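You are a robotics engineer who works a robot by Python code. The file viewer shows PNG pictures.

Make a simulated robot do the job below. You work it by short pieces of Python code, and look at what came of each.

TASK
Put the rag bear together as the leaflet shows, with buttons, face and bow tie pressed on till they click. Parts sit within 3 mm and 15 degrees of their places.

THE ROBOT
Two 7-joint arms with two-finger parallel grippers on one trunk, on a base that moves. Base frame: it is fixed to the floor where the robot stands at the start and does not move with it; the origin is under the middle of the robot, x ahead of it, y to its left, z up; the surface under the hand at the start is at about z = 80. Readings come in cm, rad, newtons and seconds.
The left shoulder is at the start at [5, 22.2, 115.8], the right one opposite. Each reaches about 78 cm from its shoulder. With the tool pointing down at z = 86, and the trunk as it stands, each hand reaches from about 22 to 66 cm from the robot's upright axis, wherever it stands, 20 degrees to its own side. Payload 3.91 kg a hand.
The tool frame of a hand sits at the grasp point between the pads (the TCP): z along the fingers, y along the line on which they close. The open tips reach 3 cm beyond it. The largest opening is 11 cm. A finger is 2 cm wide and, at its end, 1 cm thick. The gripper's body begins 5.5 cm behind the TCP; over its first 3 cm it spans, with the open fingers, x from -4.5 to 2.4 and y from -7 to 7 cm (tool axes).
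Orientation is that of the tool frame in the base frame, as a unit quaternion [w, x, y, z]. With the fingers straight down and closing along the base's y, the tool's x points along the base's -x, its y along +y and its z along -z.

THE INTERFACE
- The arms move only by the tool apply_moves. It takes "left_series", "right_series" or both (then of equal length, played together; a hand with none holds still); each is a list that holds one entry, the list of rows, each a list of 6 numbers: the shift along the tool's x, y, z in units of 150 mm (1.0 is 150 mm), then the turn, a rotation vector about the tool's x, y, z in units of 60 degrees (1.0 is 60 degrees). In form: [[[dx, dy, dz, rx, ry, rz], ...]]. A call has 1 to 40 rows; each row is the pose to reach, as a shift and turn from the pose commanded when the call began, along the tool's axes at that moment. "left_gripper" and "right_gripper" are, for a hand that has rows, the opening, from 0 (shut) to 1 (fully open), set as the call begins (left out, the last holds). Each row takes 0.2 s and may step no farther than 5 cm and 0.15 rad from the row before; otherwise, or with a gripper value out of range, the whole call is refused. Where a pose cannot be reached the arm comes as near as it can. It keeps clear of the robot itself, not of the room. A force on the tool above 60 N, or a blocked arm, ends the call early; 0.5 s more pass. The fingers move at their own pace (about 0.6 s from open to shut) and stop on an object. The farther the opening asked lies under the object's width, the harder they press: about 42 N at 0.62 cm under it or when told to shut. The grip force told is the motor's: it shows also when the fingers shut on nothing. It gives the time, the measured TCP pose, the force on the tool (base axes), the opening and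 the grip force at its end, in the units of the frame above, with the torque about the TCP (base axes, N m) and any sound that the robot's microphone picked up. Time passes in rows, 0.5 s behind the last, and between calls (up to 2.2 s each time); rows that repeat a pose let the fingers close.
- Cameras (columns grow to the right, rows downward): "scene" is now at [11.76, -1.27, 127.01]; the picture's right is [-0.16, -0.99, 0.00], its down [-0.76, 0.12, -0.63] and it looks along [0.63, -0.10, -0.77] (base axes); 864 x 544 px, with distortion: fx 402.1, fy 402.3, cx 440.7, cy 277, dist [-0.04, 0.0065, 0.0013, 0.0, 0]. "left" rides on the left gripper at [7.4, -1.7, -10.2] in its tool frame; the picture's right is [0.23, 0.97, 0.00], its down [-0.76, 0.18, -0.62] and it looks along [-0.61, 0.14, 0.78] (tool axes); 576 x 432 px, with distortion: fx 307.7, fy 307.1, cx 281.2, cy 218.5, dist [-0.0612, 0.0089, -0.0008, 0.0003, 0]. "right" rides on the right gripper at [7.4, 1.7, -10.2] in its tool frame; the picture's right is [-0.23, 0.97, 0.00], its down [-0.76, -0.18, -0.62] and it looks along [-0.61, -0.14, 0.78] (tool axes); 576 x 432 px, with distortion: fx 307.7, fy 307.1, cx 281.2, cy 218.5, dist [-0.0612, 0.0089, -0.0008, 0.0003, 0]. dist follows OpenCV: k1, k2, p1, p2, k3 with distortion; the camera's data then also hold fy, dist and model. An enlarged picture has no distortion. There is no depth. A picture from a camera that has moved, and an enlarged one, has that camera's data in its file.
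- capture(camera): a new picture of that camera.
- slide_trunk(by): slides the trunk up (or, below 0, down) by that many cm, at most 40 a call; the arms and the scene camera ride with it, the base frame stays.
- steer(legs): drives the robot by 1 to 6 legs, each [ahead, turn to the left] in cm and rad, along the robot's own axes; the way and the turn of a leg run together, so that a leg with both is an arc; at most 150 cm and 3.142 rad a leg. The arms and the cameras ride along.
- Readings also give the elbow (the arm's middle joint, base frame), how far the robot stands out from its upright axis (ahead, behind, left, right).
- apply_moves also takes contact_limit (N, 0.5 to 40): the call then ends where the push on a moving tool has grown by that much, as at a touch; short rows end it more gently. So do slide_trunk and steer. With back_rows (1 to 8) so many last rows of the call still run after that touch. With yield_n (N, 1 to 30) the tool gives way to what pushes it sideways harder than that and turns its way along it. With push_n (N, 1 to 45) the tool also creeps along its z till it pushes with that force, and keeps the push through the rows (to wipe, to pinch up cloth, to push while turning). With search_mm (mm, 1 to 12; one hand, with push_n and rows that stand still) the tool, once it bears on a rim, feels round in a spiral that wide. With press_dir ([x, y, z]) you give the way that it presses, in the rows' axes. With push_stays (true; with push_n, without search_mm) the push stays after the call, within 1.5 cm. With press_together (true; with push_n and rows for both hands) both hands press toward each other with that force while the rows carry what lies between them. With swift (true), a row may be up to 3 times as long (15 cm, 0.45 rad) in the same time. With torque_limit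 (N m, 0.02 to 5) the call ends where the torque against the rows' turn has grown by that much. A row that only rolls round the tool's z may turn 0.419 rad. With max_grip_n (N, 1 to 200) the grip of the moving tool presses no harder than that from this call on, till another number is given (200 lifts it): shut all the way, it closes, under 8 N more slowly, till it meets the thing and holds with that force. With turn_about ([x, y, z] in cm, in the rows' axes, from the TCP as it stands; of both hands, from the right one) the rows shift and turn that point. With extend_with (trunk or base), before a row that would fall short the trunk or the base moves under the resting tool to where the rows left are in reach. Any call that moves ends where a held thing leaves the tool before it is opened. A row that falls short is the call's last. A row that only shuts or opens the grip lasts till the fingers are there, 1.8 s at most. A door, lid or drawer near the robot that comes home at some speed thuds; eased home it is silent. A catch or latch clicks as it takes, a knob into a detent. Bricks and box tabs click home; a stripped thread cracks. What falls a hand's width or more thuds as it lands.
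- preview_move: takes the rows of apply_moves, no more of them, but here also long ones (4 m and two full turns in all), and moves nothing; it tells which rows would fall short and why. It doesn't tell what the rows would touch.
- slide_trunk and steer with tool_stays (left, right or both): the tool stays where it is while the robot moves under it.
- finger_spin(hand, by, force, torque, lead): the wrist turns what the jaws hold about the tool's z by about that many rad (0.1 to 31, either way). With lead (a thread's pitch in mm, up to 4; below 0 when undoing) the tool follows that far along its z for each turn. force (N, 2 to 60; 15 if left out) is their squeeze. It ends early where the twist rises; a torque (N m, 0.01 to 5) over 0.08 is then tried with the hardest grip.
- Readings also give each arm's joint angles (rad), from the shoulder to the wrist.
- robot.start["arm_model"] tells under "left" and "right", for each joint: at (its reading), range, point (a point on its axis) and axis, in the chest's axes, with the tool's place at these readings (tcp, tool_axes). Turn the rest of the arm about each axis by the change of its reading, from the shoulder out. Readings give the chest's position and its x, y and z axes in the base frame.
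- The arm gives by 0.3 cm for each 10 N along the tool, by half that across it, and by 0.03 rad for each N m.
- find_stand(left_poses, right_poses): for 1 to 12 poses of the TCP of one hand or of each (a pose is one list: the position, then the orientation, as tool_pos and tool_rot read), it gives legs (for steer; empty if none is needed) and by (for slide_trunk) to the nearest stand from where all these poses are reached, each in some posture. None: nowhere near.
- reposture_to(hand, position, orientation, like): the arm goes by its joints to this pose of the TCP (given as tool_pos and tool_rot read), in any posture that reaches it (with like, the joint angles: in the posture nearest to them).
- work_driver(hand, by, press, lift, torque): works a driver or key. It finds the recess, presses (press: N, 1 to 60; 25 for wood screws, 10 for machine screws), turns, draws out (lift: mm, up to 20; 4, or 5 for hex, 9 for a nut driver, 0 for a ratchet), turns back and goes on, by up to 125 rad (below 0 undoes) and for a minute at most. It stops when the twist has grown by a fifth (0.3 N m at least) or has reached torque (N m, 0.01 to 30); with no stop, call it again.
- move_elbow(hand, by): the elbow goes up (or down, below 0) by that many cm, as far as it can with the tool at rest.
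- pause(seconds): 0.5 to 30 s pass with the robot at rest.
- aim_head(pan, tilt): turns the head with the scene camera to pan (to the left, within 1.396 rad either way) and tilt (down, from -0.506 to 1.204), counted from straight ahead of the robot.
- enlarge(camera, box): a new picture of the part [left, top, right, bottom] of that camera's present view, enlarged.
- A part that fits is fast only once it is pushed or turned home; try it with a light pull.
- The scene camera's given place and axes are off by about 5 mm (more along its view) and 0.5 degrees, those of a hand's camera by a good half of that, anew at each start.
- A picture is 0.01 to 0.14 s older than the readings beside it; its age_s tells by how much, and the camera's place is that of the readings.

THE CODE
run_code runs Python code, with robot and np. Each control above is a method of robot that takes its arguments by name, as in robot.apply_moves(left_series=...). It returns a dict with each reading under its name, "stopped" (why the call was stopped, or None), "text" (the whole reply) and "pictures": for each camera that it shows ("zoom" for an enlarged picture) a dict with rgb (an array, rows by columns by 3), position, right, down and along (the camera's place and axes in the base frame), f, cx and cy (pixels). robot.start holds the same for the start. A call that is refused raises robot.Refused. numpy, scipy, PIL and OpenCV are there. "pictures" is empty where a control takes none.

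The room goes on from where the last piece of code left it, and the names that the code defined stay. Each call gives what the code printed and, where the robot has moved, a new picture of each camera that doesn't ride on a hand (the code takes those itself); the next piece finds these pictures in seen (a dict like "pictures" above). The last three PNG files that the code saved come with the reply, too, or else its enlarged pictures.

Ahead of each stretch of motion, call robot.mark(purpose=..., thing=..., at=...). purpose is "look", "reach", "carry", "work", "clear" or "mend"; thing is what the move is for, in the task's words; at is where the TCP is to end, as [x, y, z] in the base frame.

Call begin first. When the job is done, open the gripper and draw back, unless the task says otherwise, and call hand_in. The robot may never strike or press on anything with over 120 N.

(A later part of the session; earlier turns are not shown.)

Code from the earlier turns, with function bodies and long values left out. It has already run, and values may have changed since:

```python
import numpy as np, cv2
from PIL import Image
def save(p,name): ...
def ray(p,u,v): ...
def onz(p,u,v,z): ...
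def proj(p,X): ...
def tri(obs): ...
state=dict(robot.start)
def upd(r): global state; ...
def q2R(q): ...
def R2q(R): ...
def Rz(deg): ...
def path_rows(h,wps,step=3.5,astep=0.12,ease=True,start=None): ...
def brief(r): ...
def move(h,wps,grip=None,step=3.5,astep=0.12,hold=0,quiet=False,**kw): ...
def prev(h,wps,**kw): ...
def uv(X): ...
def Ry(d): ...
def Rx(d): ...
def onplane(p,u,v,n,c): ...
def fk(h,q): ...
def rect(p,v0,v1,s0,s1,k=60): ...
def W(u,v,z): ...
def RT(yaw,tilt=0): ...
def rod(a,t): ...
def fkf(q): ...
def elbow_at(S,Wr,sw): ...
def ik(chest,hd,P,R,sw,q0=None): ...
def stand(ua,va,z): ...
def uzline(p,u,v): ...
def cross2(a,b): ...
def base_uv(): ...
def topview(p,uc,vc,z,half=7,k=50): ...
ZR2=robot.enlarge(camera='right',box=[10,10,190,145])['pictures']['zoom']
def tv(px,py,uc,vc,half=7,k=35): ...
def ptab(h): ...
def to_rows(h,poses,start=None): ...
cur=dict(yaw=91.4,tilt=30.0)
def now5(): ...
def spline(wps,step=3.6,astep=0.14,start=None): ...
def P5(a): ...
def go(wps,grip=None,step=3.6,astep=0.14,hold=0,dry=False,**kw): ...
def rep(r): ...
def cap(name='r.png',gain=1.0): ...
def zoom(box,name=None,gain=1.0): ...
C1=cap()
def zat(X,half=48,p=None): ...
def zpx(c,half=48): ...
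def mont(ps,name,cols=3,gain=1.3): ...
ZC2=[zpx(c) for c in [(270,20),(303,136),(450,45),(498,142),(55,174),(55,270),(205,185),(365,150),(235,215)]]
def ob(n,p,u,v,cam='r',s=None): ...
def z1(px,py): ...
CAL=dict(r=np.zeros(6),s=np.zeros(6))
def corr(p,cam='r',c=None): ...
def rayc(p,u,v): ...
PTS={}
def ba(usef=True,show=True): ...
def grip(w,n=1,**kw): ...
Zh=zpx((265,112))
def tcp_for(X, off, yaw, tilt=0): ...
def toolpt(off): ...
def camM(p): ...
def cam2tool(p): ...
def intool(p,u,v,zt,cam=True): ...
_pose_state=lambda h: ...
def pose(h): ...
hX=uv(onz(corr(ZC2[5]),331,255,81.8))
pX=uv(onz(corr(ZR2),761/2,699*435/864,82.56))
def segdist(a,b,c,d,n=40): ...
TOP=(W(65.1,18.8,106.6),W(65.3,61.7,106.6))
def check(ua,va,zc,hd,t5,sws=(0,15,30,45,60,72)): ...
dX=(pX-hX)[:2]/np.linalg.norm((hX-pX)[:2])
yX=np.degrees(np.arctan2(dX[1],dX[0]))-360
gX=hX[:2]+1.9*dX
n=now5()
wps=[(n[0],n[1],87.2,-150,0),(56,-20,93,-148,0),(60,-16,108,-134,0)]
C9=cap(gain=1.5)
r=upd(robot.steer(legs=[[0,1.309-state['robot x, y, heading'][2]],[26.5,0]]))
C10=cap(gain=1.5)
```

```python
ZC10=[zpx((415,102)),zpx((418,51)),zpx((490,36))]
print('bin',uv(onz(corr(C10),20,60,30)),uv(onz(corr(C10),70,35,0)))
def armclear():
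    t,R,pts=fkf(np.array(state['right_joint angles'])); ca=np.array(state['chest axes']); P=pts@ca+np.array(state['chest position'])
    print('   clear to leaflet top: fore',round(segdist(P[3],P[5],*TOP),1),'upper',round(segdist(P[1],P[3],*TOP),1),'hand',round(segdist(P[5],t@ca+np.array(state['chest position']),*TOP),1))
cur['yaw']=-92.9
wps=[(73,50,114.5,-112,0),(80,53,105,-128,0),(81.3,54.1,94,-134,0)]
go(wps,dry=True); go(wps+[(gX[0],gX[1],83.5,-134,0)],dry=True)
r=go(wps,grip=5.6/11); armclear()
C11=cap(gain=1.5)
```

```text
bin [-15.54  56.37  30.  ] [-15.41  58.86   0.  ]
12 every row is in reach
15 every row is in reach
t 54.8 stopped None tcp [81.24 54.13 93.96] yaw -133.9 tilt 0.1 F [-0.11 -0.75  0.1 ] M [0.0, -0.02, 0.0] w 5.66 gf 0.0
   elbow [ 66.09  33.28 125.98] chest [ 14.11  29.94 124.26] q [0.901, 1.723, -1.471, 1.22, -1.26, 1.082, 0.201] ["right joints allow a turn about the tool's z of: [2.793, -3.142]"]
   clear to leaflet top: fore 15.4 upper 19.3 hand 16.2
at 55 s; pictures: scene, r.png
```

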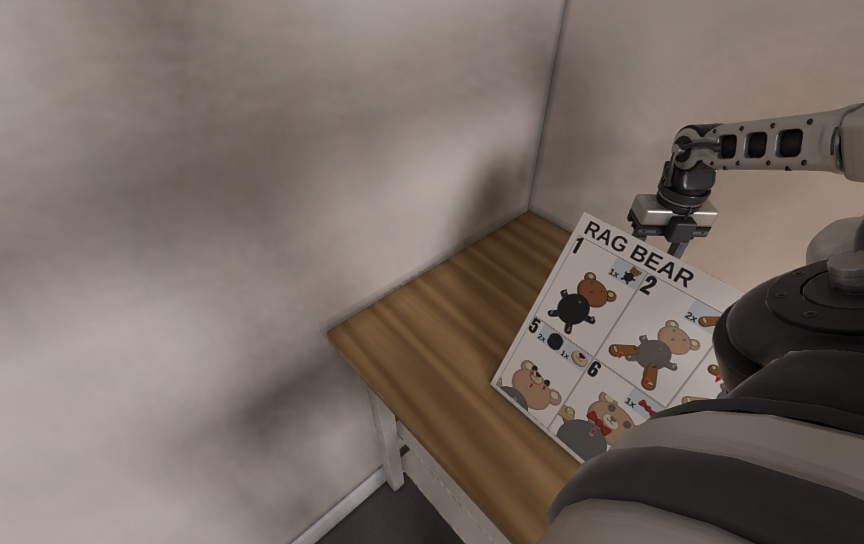

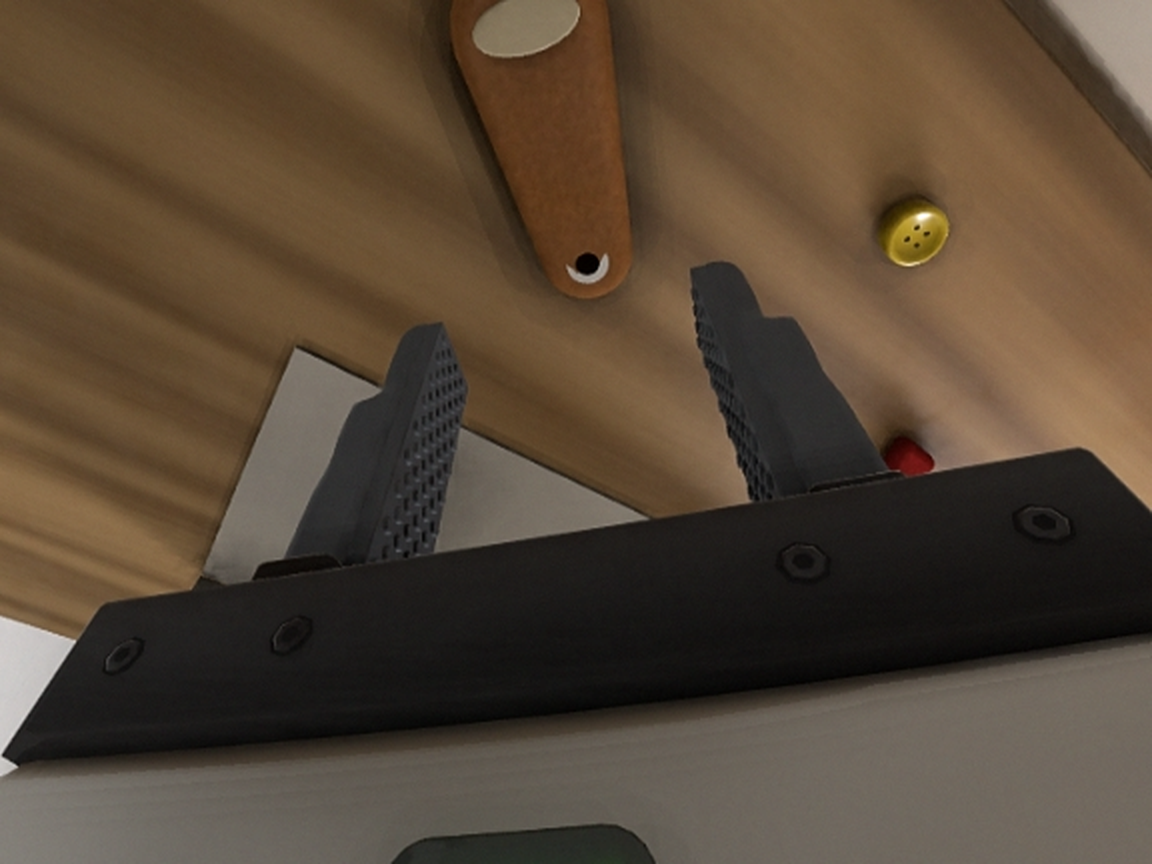

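```python
ZC11=[zpx((293,132)),zpx((263,20)),zpx((458,118))]; mont(ZC11,'z1.png',gain=1.5)
C11c=corr(C11)
h=uv(onz(C11c,587/2-.25,264/2-.25,81.8))[:2]; pd=uv(onz(C11c,526/2-.25,25/2-.25,82.56))[:2]; dv=(pd-h)/np.linalg.norm(pd-h); yw=np.degrees(np.arctan2(dv[1],dv[0]))-180
g=h+1.9*dv; print(h,pd,g,yw)
r=go([(g[0],g[1],87.0,yw,0)],step=2.5); armclear()
C12=cap(gain=1.5)
```

```text
[79.99 52.43] [85.39 58.36] [81.27 53.83] -132.32975423245728
t 55.9 stopped None tcp [81.46 53.93 87.04] yaw -132.6 tilt 0.0 F [-0.62 -0.37  0.8 ] M [-0.01, -0.02, 0.02] w 5.66 gf 0.0
   elbow [ 66.06  36.54 123.24] chest [ 14.11  29.93 124.27] q [0.81, 1.583, -1.588, 1.077, -1.124, 0.911, 0.093] ["right joints allow a turn about the tool's z of: [2.793, -2.967]"]
   clear to leaflet top: fore 11.8 upper 16.5 hand 16.3
at 56 s; pictures: scene, z1.png, r.png
```

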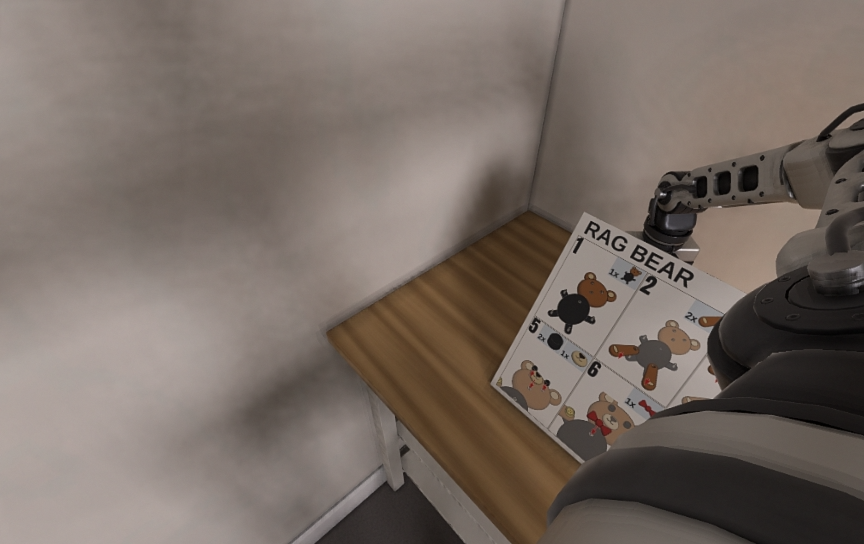

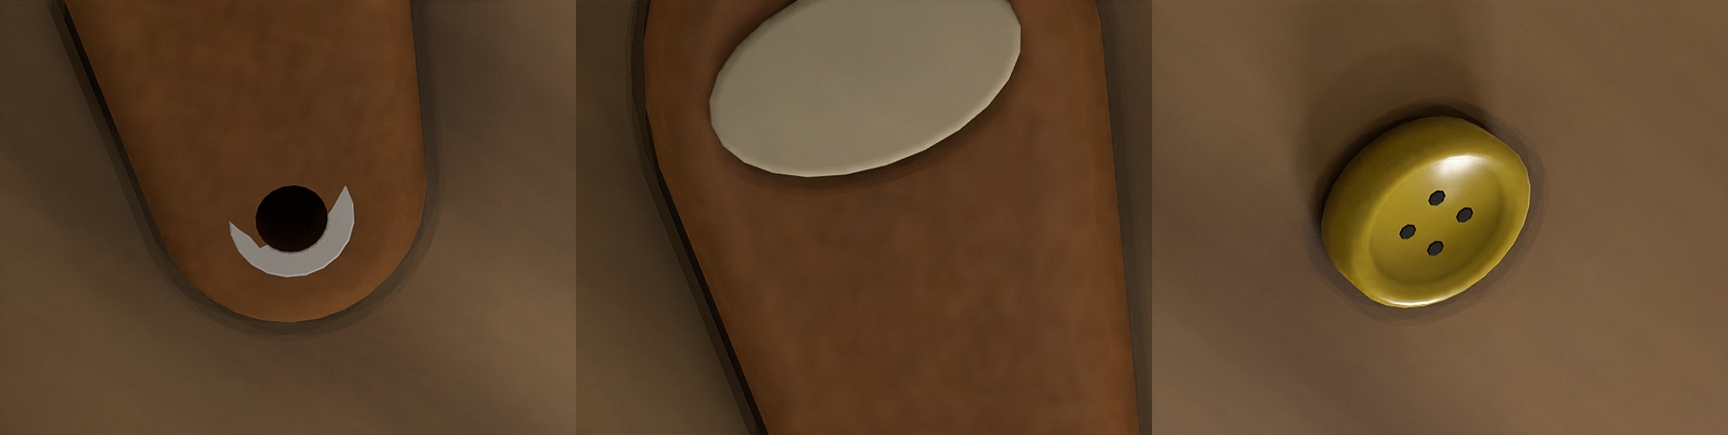

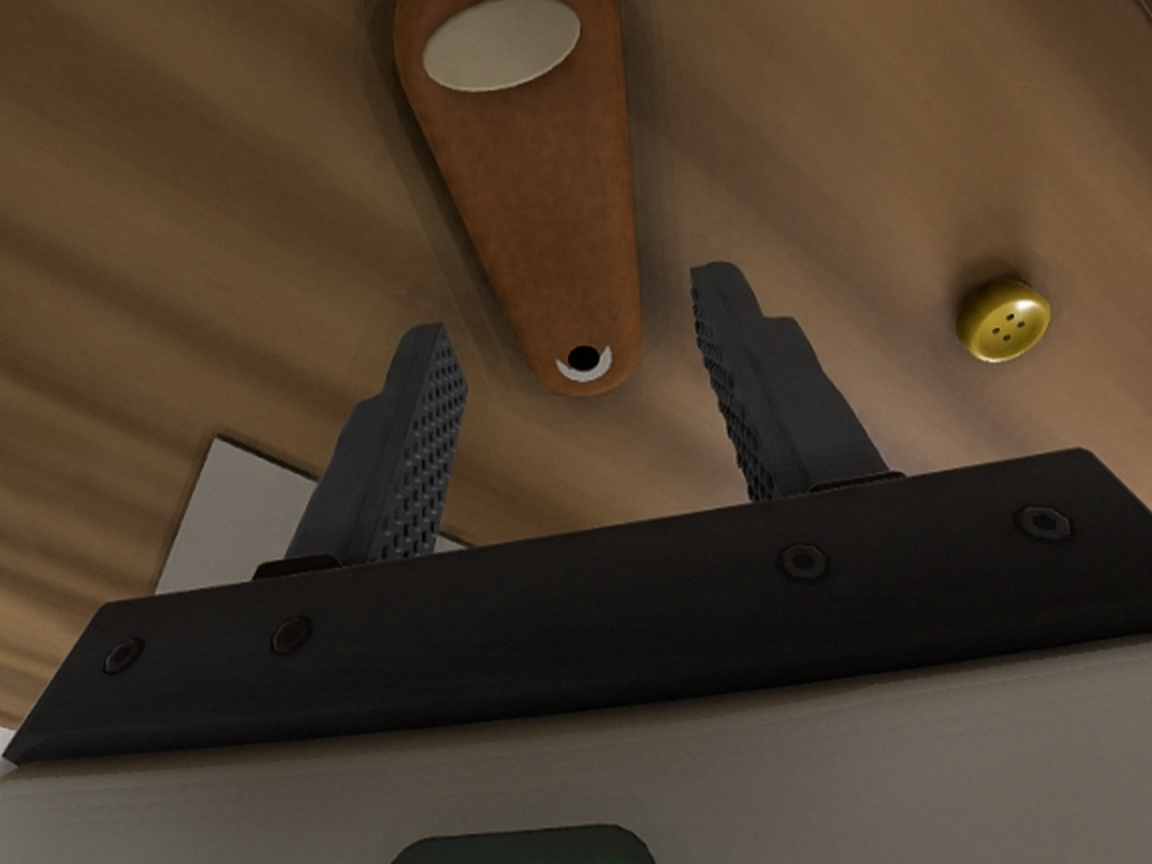

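```python
ZC12=[zpx((292,179)),zpx((502,164))]
r=go([(g[0],g[1],83.45,yw,0)],step=0.6,contact_limit=6); armclear()
Zpre=zpx((290,212))
if not r['stopped']: r=grip(0,max_grip_n=35)
Zh2=zpx((290,212)); mont(ZC12+[Zpre,Zh2],'z1.png',cols=2,gain=1.5)
```

```text
t 57.8 stopped None tcp [81.26 53.86 83.48] yaw -132.2 tilt 0.3 F [ 1.18  0.21 -0.3 ] M [0.0, 0.01, -0.03] w 5.66 gf 0.0
   elbow [ 65.96  38.11 121.17] chest [ 14.11  29.94 124.26] q [0.745, 1.496, -1.623, 0.988, -1.038, 0.836, 0.03] ["right joints allow a turn about the tool's z of: [2.967, -2.967]"]
   clear to leaflet top: fore 9.7 upper 14.5 hand 16.6
t 58.9 stopped None tcp [81.27 53.84 83.48] yaw -132.2 tilt 0.3 F [-0.19 -0.05 -0.4 ] M [0.01, 0.03, 0.01] w 3.73 gf 32.8
   elbow [ 65.96  38.11 121.17] chest [ 14.11  29.94 124.26] q [0.745, 1.496, -1.623, 0.988, -1.038, 0.836, 0.03] ["right joints allow a turn about the tool's z of: [2.967, -2.967]"]
at 59 s; pictures: scene, z1.png
```

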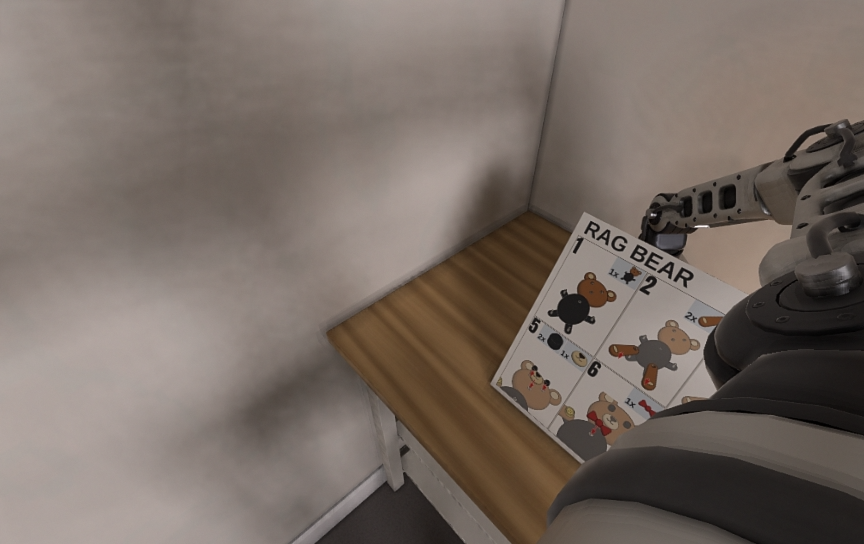

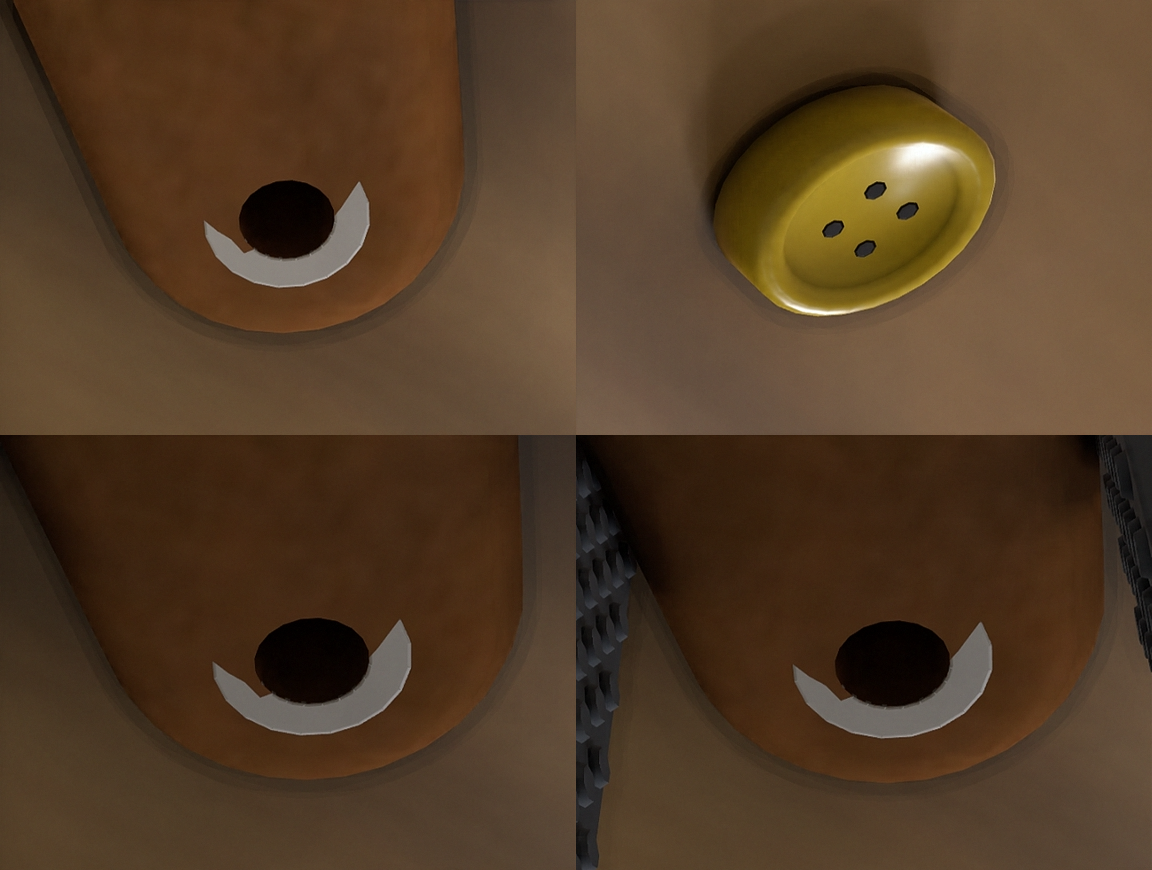

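```python
ob('legX_hb',ZC11[0],292,218.5); ob('legX_hb',ZC12[0],287,219); ob('legX_hb',Zpre,312,225.5)
ob('yel2b',ZC11[2],283.75,222.75); ob('yel2b',ZC12[1],294,219.25)
ba(show=False); print(CAL['r'],PTS['legX_hb'],PTS['yel2b'],PTS['yel2'])
zt=ptab('right')[0][2]-PTS['legX_hb'][2]; print(zt,intool(Zh2,316.5,228.5,zt))
robot.mark(purpose='carry',thing='second leg',at=list(W(53.8,-7.8,83.7)))
n=now5()
wps=[(n[0],n[1],90,n[3],0),(80,53,106,-118,0),(73,50,115.5,-95,0),(61,47,116,-70,0)]
go(wps,dry=True); r=go(wps); armclear()
Zh3=zpx((290,212)); C13=cap(gain=1.3); mont([Zh3],'z1.png',cols=1)
for nme,t5 in dict(hipL=(53.8,-7.8,84,-30,0),shR=(65.6,-23.3,84,-110,0),shL=(65.6,-3.2,84,-250,0),bhipR=(55.5,-17.7,86,-20,0),pink2=(88.5,-13.3,83.3,-15,10),eye1=(89,1,83.3,-5,10),pink1=(85,7,83.3,-10,10),eyeR=(76,-15.5,88,-15,10)).items():
    print(nme); check(14.2,-25,124,90,t5,sws=(45,65))
```

```text
[-0.2   0.24  0.37  0.    0.   -0.  ] [79.89 52.31 81.44] [87.82 42.12 80.78] [87.61 42.11 80.87]
2.042010578146332 [-2.09  0.04  2.04]
15 every row is in reach
t 62.4 stopped None tcp [ 60.68  46.81 115.83] yaw -70.0 tilt 0.4 F [-0.07 -0.12  0.  ] M [-0.01, -0.02, 0.02] w 3.73 gf 32.3
   elbow [ 59.8   18.3  131.69] chest [ 14.11  29.93 124.24] q [1.22, 2.306, -0.997, 2.239, -1.201, 1.658, -0.321] ["right joints allow a turn about the tool's z of: [3.491, -2.793]"]
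   clear to leaflet top: fore 25.7 upper 25.6 hand 10.4
hipL
45 [ 0.53  1.7  -1.58  2.21 -2.27  0.72 -0.21] 0.0 elbow [ 66.2  -20.92 125.54] fore 29.1 upper 43.9
65 [ 1.68  1.87 -2.57  2.21 -2.23  0.91 -0.46] 0.11 elbow [ 65.21 -27.37 121.48] fore 29.2 upper 47.4
shR
45 [ 1.37  2.31 -2.38  1.95 -1.87  0.65  0.08] 0.0 elbow [ 59.26 -39.04 126.35] fore 42.3 upper 51.3
65 [ 1.64  2.52 -2.35  1.95 -1.96  0.92 -0.06] 0.0 elbow [ 54.94 -43.19 121.  ] fore 42.3 upper 51.3
shL
45 [ 0.44  1.71 -1.36  1.79 -1.66  0.65  2.94] 0.0 elbow [ 66.17 -20.51 126.1 ] fore 22.3 upper 43.8
65 [ 1.82  1.83 -2.5   1.79 -1.83  0.92  2.87] 0.0 elbow [ 65.5  -25.87 120.88] fore 22.3 upper 46.3
bhipR
45 [ 1.3   2.17 -2.38  2.32 -2.32  0.76 -0.81] 0.0 elbow [ 61.75 -35.49 126.86] fore 37.8 upper 51.2
65 [ 1.61  2.41 -2.47  2.32 -2.27  1.   -1.09] 0.0 elbow [ 57.2  -41.27 121.6 ] fore 37.8 upper 51.3
pink2
45 [-1.12  1.39  0.26  0.93 -1.22  0.75 -2.15] 0.0 elbow [ 65.78 -23.58 120.12] fore 37.2 upper 44.3
65 [-0.93  1.24  0.39  0.93 -1.56  0.91 -2.11] 0.0 elbow [ 64.83 -26.01 117.17] fore 37.4 upper 45.6
eye1
45 [ 0.81  1.23 -1.67  0.44 -1.01  0.9  -2.38] 0.0 elbow [ 63.82 -11.59 115.73] fore 25.6 upper 31.8
65 [ 0.59  1.22 -1.13  0.44 -1.37  0.97 -2.35] 0.0 elbow [ 63.73 -12.6  114.56] fore 25.8 upper 32.4
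pink1
45 [ 1.05  1.17 -1.93  0.55 -1.08  0.9  -2.08] 0.0 elbow [ 63.1   -8.79 116.78] fore 19.5 upper 29.5
65 [ 0.81  1.18 -1.37  0.55 -1.44  0.99 -2.04] 0.0 elbow [ 63.16 -10.16 115.18] fore 19.7 upper 30.3
eyeR
45 [ 1.11  2.05 -2.01  1.75 -1.73  0.69 -1.5 ] 0.0 elbow [ 63.71 -31.11 128.61] fore 34.3 upper 50.5
65 [ 1.55  2.18 -2.17  1.75 -1.89  0.96 -1.59] 0.0 elbow [ 61.79 -35.66 123.16] fore 34.3 upper 51.1
at 62 s; pictures: scene, r.png, z1.png
```

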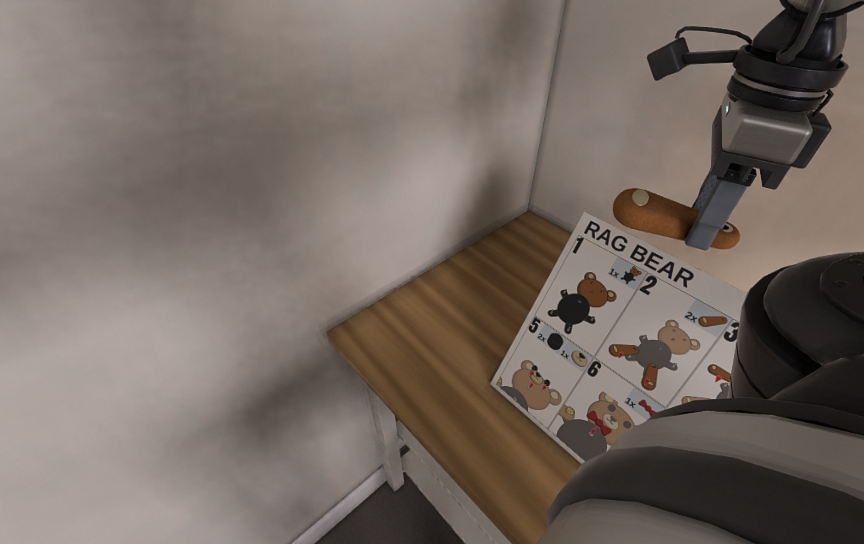

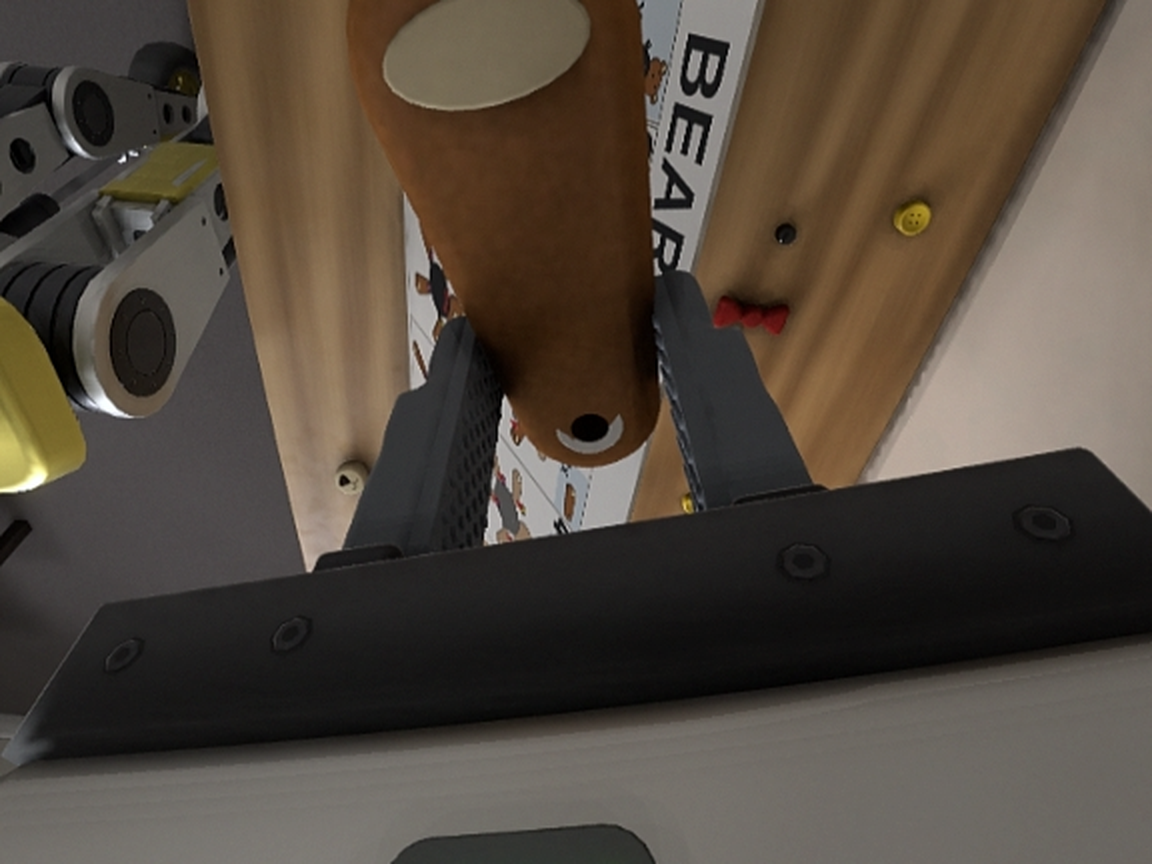

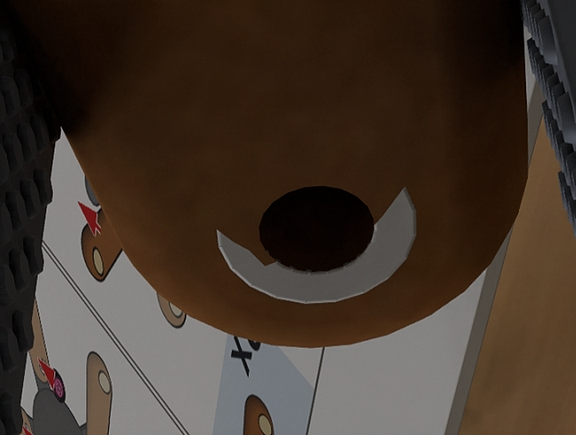

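```python
for nme,p,u,v in [('C13',C13,12,263),('C13b',C13,1,280),('C1',C1,73,286),('C1b',C1,60,300),('C1c',C1,25,300),('C10rug',C10,25,330),('C9 floor',C9,400,150),('C9 floor2',C9,300,250)]:
    print(nme,uv(onz(corr(p),u,v,0)),uv(onz(corr(p),u,v,15)))
print(uv(tri([(corr(C13),13,262),(corr(C1),73,286)])[0]),tri([(corr(C13),13,262),(corr(C1),73,286)])[1])
Zp3=zpx((243,36),60)
mont([Zp3,zoom([0,200,120,400])],'z1.png',cols=2,gain=1.8)
Image.fromarray(np.clip(C1['rgb'][180:400,0:160]*2.2,0,255).astype('uint8')).resize((640,880),Image.LANCZOS).save('z2.png')
Lq=robot.capture(camera='left')['pictures']['left']; save(Lq,'z3.png')
```

```text
C13 [-87.72 -99.23  -0.  ] [-70.17 -80.98  15.  ]
C13b [-102.77 -117.49    0.  ] [-83.42 -97.06  15.  ]
C1 [-89.56 -99.13   0.  ] [-69.08 -84.38  15.  ]
C1b [-108.39 -110.12    0.  ] [-85.52 -93.98  15.  ]
C1c [-133.59 -105.47    0.  ] [-107.51  -89.91   15.  ]
C10rug [-189.86  -98.86    0.  ] [-159.7   -80.87   15.  ]
C9 floor [ 45.23 -85.04   0.  ] [ 47.82 -75.72  15.  ]
C9 floor2 [-25.38 -83.71   0.  ] [-13.79 -74.55  15.  ]
[-83.02 -94.37   3.98] [0.715, 0.715]
at 62 s; pictures: z1.png, z2.png, z3.png
```

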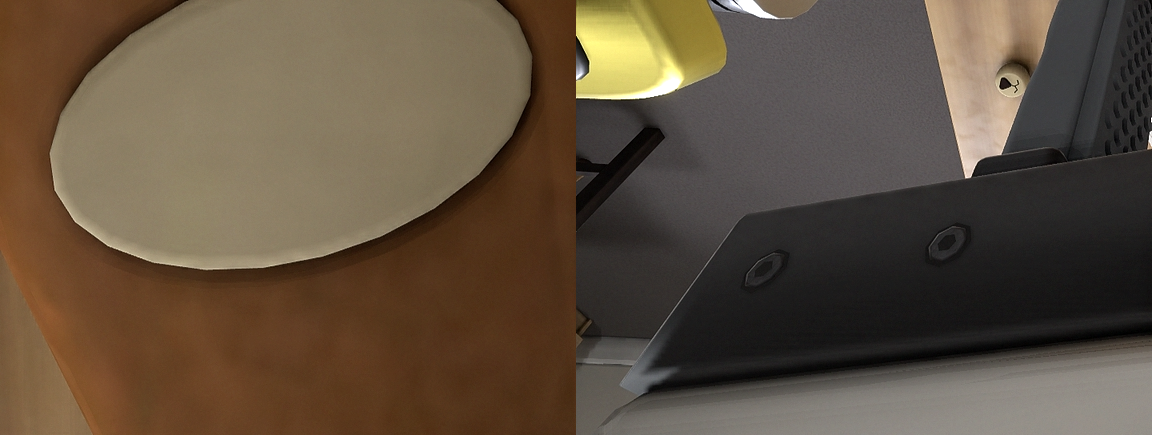

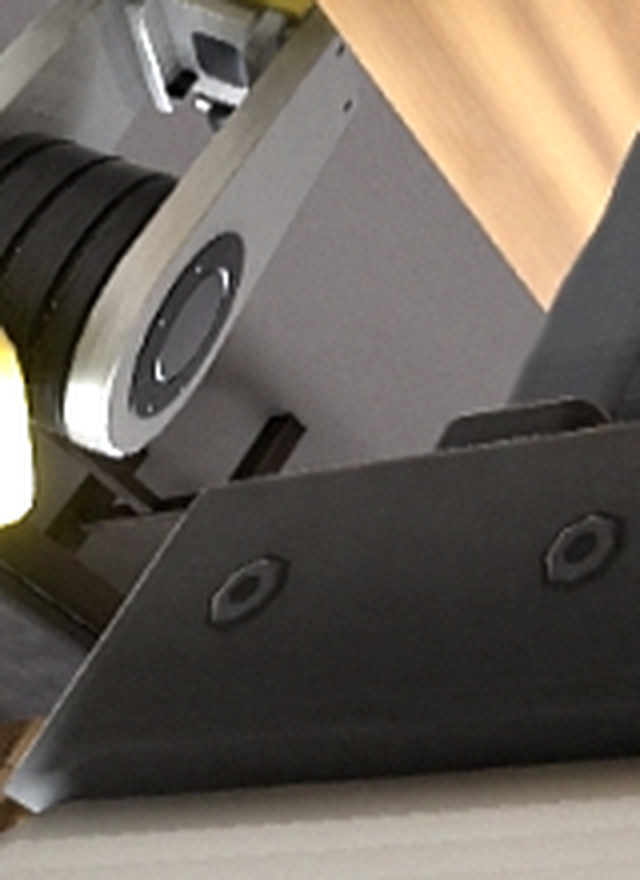

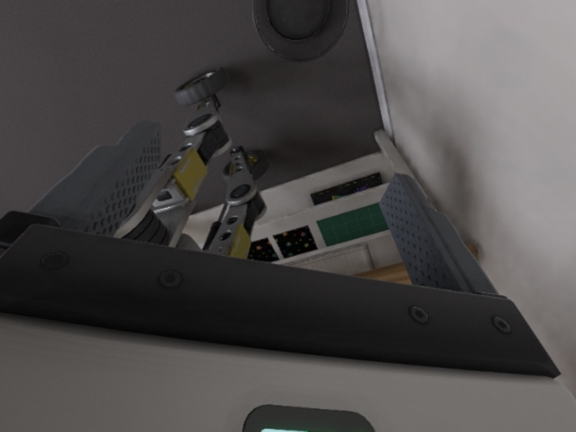

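```python
# depth of the hole from how the hole-to-pad distance scales between the high and the low view
for zh in (81.4,81.6,81.8):
    a=np.linalg.norm((onz(corr(ZC11[0]),292,218.5,zh)-onz(corr(ZC11[1]),866-576,80,zh+0.75))[:2])
    zt=83.48-zh; b=np.linalg.norm((intool(Zh3,316.5,228.5,zt)-intool(Zp3,291,120,zt-0.75))[:2])
    print(zh,round(a,3),round(b,3),intool(Zh3,316.5,228.5,zt),'ring',np.linalg.norm(intool(Zh3,217,230,zt)-intool(Zh3,405,187,zt)).round(3),np.linalg.norm(onz(corr(ZC11[0]),229.5,221.5,zh)-onz(corr(ZC11[0]),346,185.5,zh)).round(3),np.linalg.norm(intool(Zh,213,291,83.44-zh)-intool(Zh,438,228,83.44-zh)).round(3))
r=upd(robot.steer(legs=[[-54,0]])); rep(r); print(base_uv())
C14=cap(gain=1.3)
wps=[(57,-6,104,-48,0),(52.0,-4.3,87.6,-30,0)]
go(wps,dry=True)
```

```text
81.4 8.155 8.409 [-2.12  0.03  2.08] ring 1.589 1.555 1.584
81.6 8.083 8.271 [-1.97  0.06  1.88] ring 1.562 1.541 1.558
81.8 8.011 8.132 [-1.82  0.08  1.68] ring 1.536 1.527 1.531
t 69.4 stopped stopped in leg 1: the robot was blocked (the scanner: something stands in the base's way); the commanded pose is now the measured one tcp [ 61.12   5.99 115.99] yaw -70.4 tilt 0.4 F [ 0.3  -0.33 -0.3 ] M [-0.06, 0.0, -0.02] w 3.73 gf 32.7
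   elbow [ 60.04 -22.65 131.61] chest [ 14.53 -10.71 124.19] q [1.22, 2.307, -0.995, 2.238, -1.201, 1.658, -0.321] ['stops so far: 1', "stopped in leg 1: the robot was blocked (the scanner: something stands in the base's way); the commanded pose is now the measured one"]
(array([ 14.61, -10.65]), np.float64(90.22935850067708))
11 right hand would fall short: row 4, 5, 6, 7, 8, 9, 10, 11 (row 4: joint 2, 6 at its end (1 is at the shoulder); short by 2.0 cm and 0.035 rad; another posture of the arm reaches the last pose; with extend_with the robot looks for a place from which the rows are in reach)
at 69 s; pictures: scene, r.png
```

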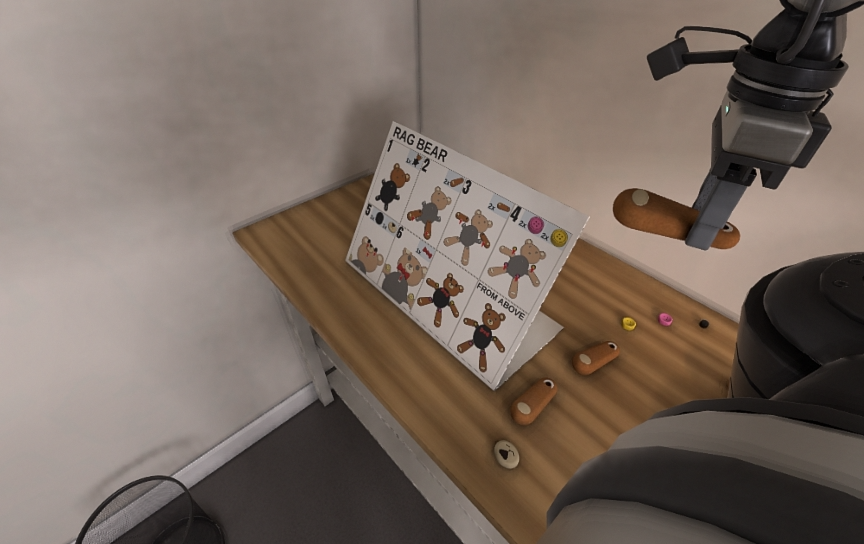

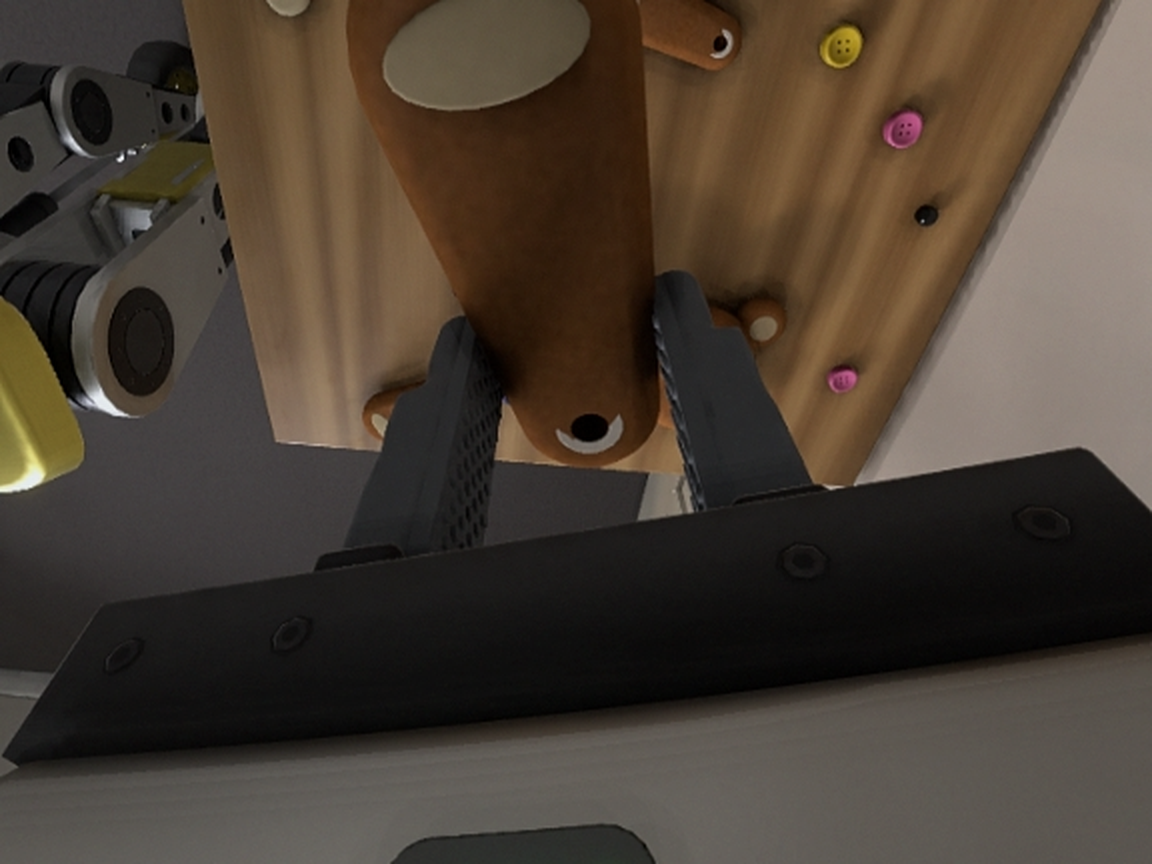

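```python
h0=base_uv()[1]
r=upd(robot.steer(legs=[[0,-0.39]])); cur['yaw']+=base_uv()[1]-h0; rep(r); print(base_uv(),cur)
C15=cap(gain=1.3)
wps=[(58,-8,104,-62,0),(52.0,-4.3,87.6,-30,0)]
go(wps,dry=True)
```

```text
t 71.2 stopped None tcp [ 64.04 -12.61 116.03] yaw -92.2 tilt 0.3 F [ 0.15 -0.17  0.1 ] M [-0.01, -0.02, 0.03] w 3.73 gf 32.8
   elbow [ 52.27 -38.59 131.88] chest [ 14.54 -10.71 124.19] q [1.22, 2.307, -0.997, 2.238, -1.201, 1.658, -0.323] ['stops so far: 1']
(array([ 14.55, -10.82]), np.float64(68.68614540375813)) {'yaw': np.float64(-91.54321309691895), 'tilt': np.float64(0.0)}
10 right hand would fall short: row 5, 6, 7 (row 5: joint 4 at its end (1 is at the shoulder); short by 0.9 cm and 0.035 rad; another posture of the arm reaches the last pose; with extend_with the robot looks for a place from which the rows are in reach)
at 71 s; pictures: scene, r.png
```

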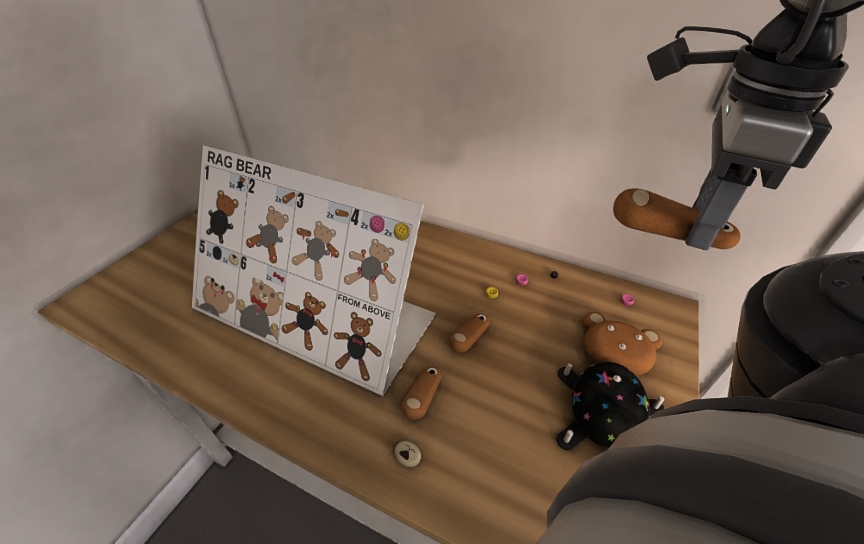

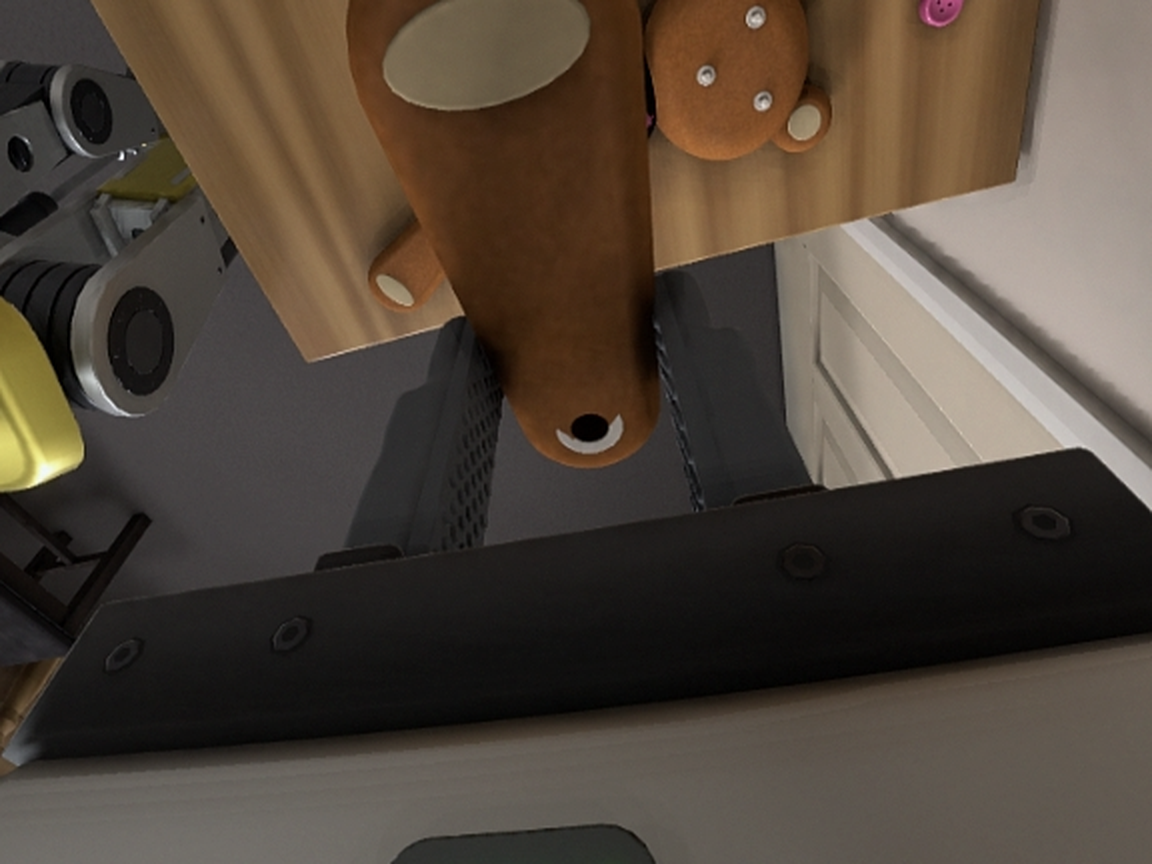

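```python
cur['yaw']=-92.2
wps=[(63.5,-10,104,-62,0),(62,-6.8,91.5,-30,0)]
go(wps,dry=True); r=go(wps)
C16=cap(gain=1.3)
ZC16=[zat(W(*PTS['hipL']),p=corr(C16)),zat(W(*PTS['shL']),p=corr(C16)),zat(W(*PTS['hipR']),p=corr(C16)),zpx((290,212))]; mont(ZC16,'z1.png',cols=2)
```

```text
9 every row is in reach
t 73.4 stopped None tcp [62.05 -6.66 91.87] yaw -30.2 tilt 0.3 F [ 0.21 -1.18 -0.9 ] M [0.01, -0.04, -0.01] w 3.73 gf 32.7
   elbow [ 61.67 -30.07 127.21] chest [ 14.49 -10.78 124.13] q [1.033, 1.864, -1.684, 2.229, -1.861, 0.988, -0.977] ["right joints allow a turn about the tool's z of: [4.014, -1.92]", 'stops so far: 1']
at 73 s; pictures: scene, r.png, z1.png
```

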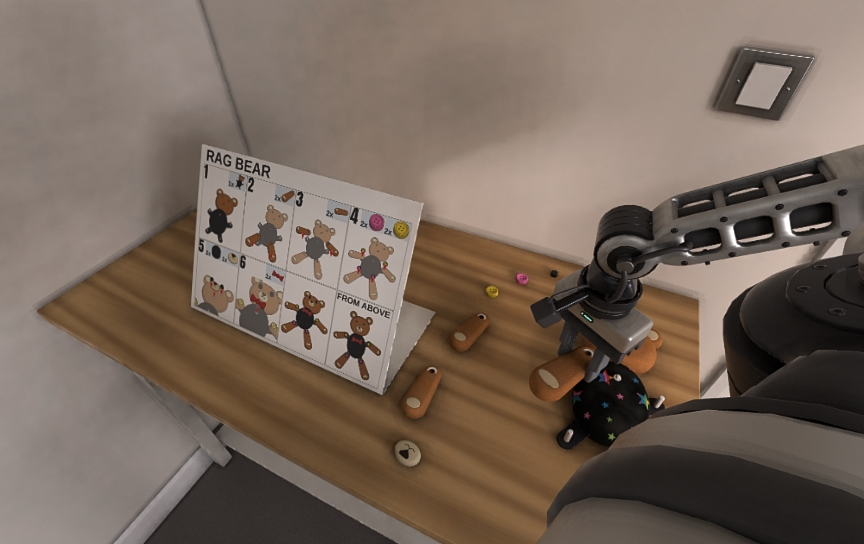

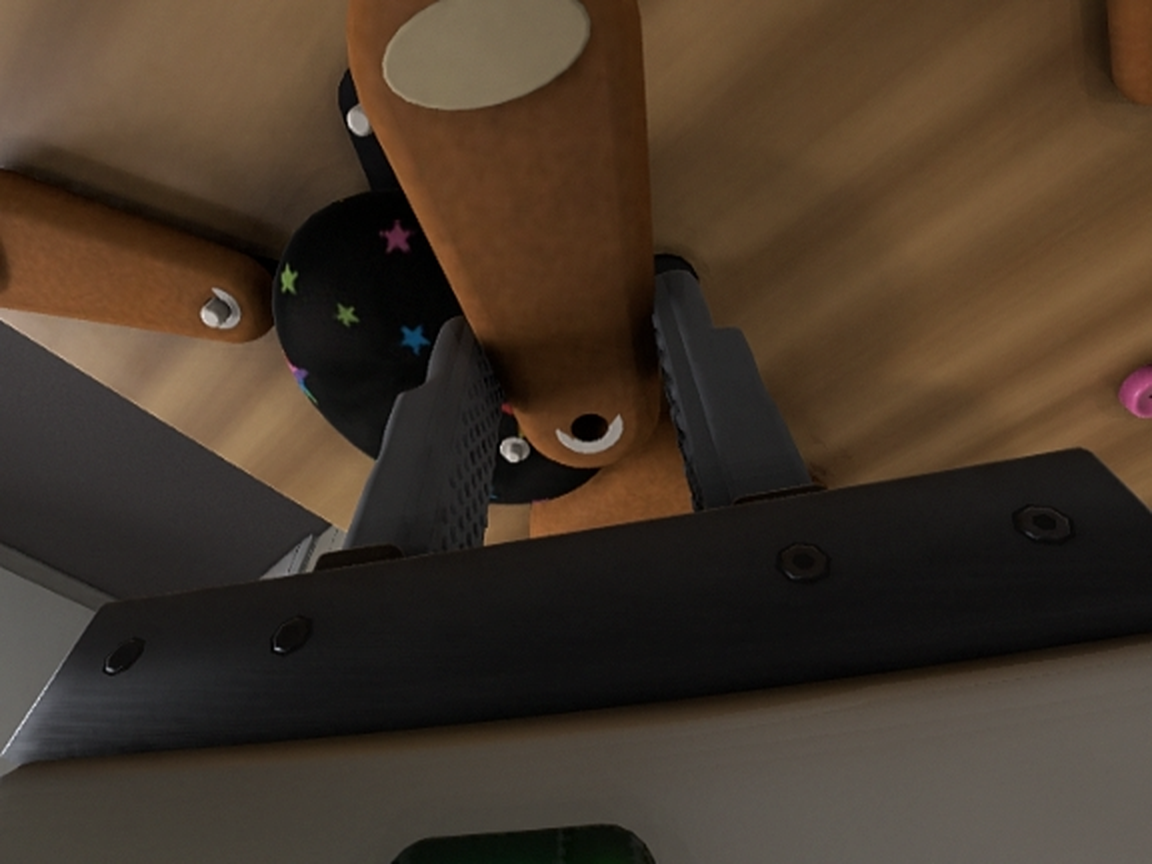

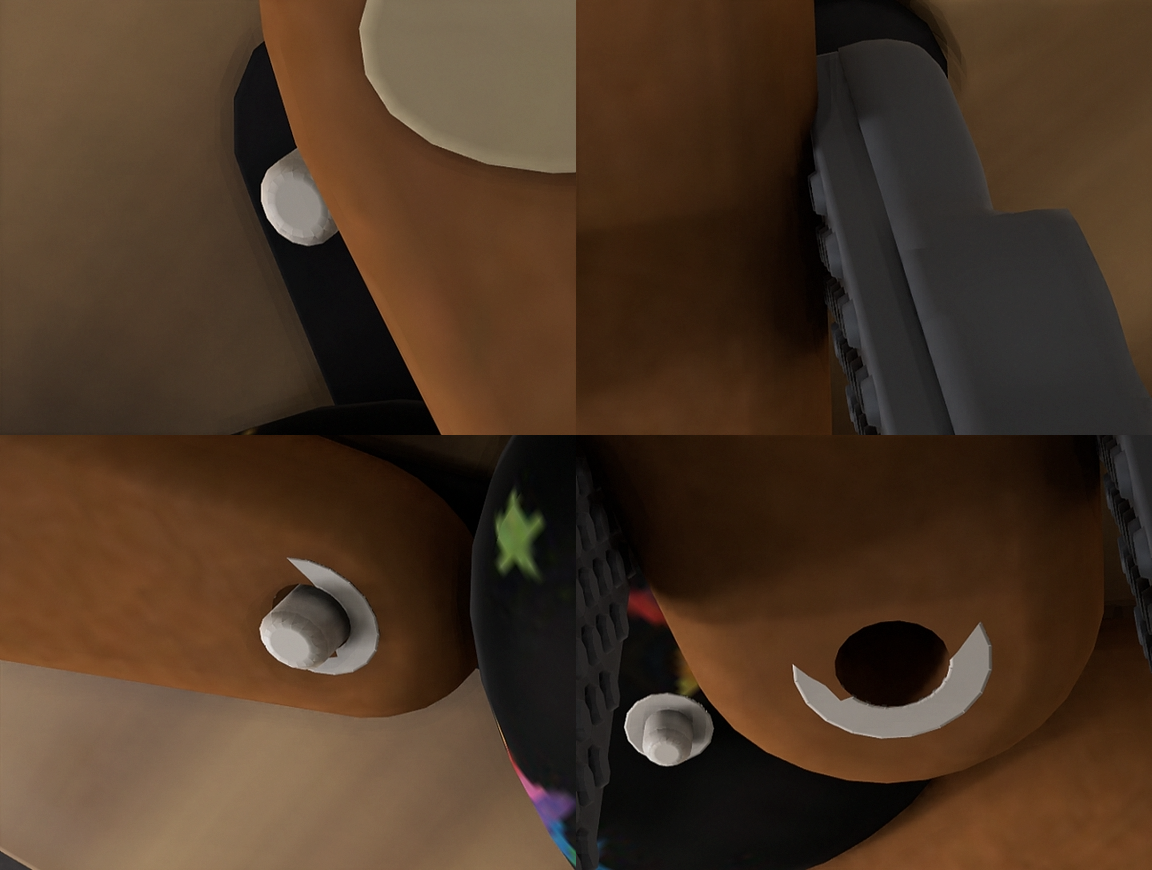

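```python
peg=uv(onz(corr(ZC16[0]),295,205,82.87)); pegR=uv(onz(corr(ZC16[2]),288,208,82.87)); print(peg,pegR,uv(onz(corr(ZC16[3]),91,318,84.86)))
print('bear axis',np.degrees(np.arctan2(*(peg-pegR)[1::-1]))-90)
hl=np.array([-1.79,0.09,3.25])
T=tcp_for(peg+[0,0,0.5],hl,-30); print(T)
wps=[(55.5,-7.4,88.3,-30,0),(T[0],T[1],T[2],-30,0)]
r=go(wps,step=2.2,hold=2)
print('end reading',uv(np.array(state['right_tool_pos'])),'hole',toolpt(hl))
C17=cap(gain=1.3)
Zs1=robot.enlarge(camera='scene',box=[500,385,620,465])['pictures']['zoom']; save(Zs1,'z1.png')
```

```text
[55.33 -8.6  82.87] [ 55.4  -17.56  82.87] [ 66.01 -13.02  84.86]
bear axis 0.42838800413757383
[53.74 -7.79 86.62]
t 75.7 stopped None tcp [53.86 -7.93 86.39] yaw -29.8 tilt 0.4 F [ 0.44 -0.09  0.1 ] M [-0.01, -0.01, 0.01] w 3.73 gf 32.5
   elbow [ 64.1  -26.77 124.61] chest [ 14.5  -10.76 124.13] q [0.909, 1.696, -1.89, 2.363, -2.342, 0.878, -0.485] ["right joints allow a turn about the tool's z of: [3.491, -2.443]", 'stops so far: 1']
end reading [53.89 -7.84 86.26] hole [55.46 -8.72 83.14]
at 76 s; pictures: scene, r.png, z1.png
```

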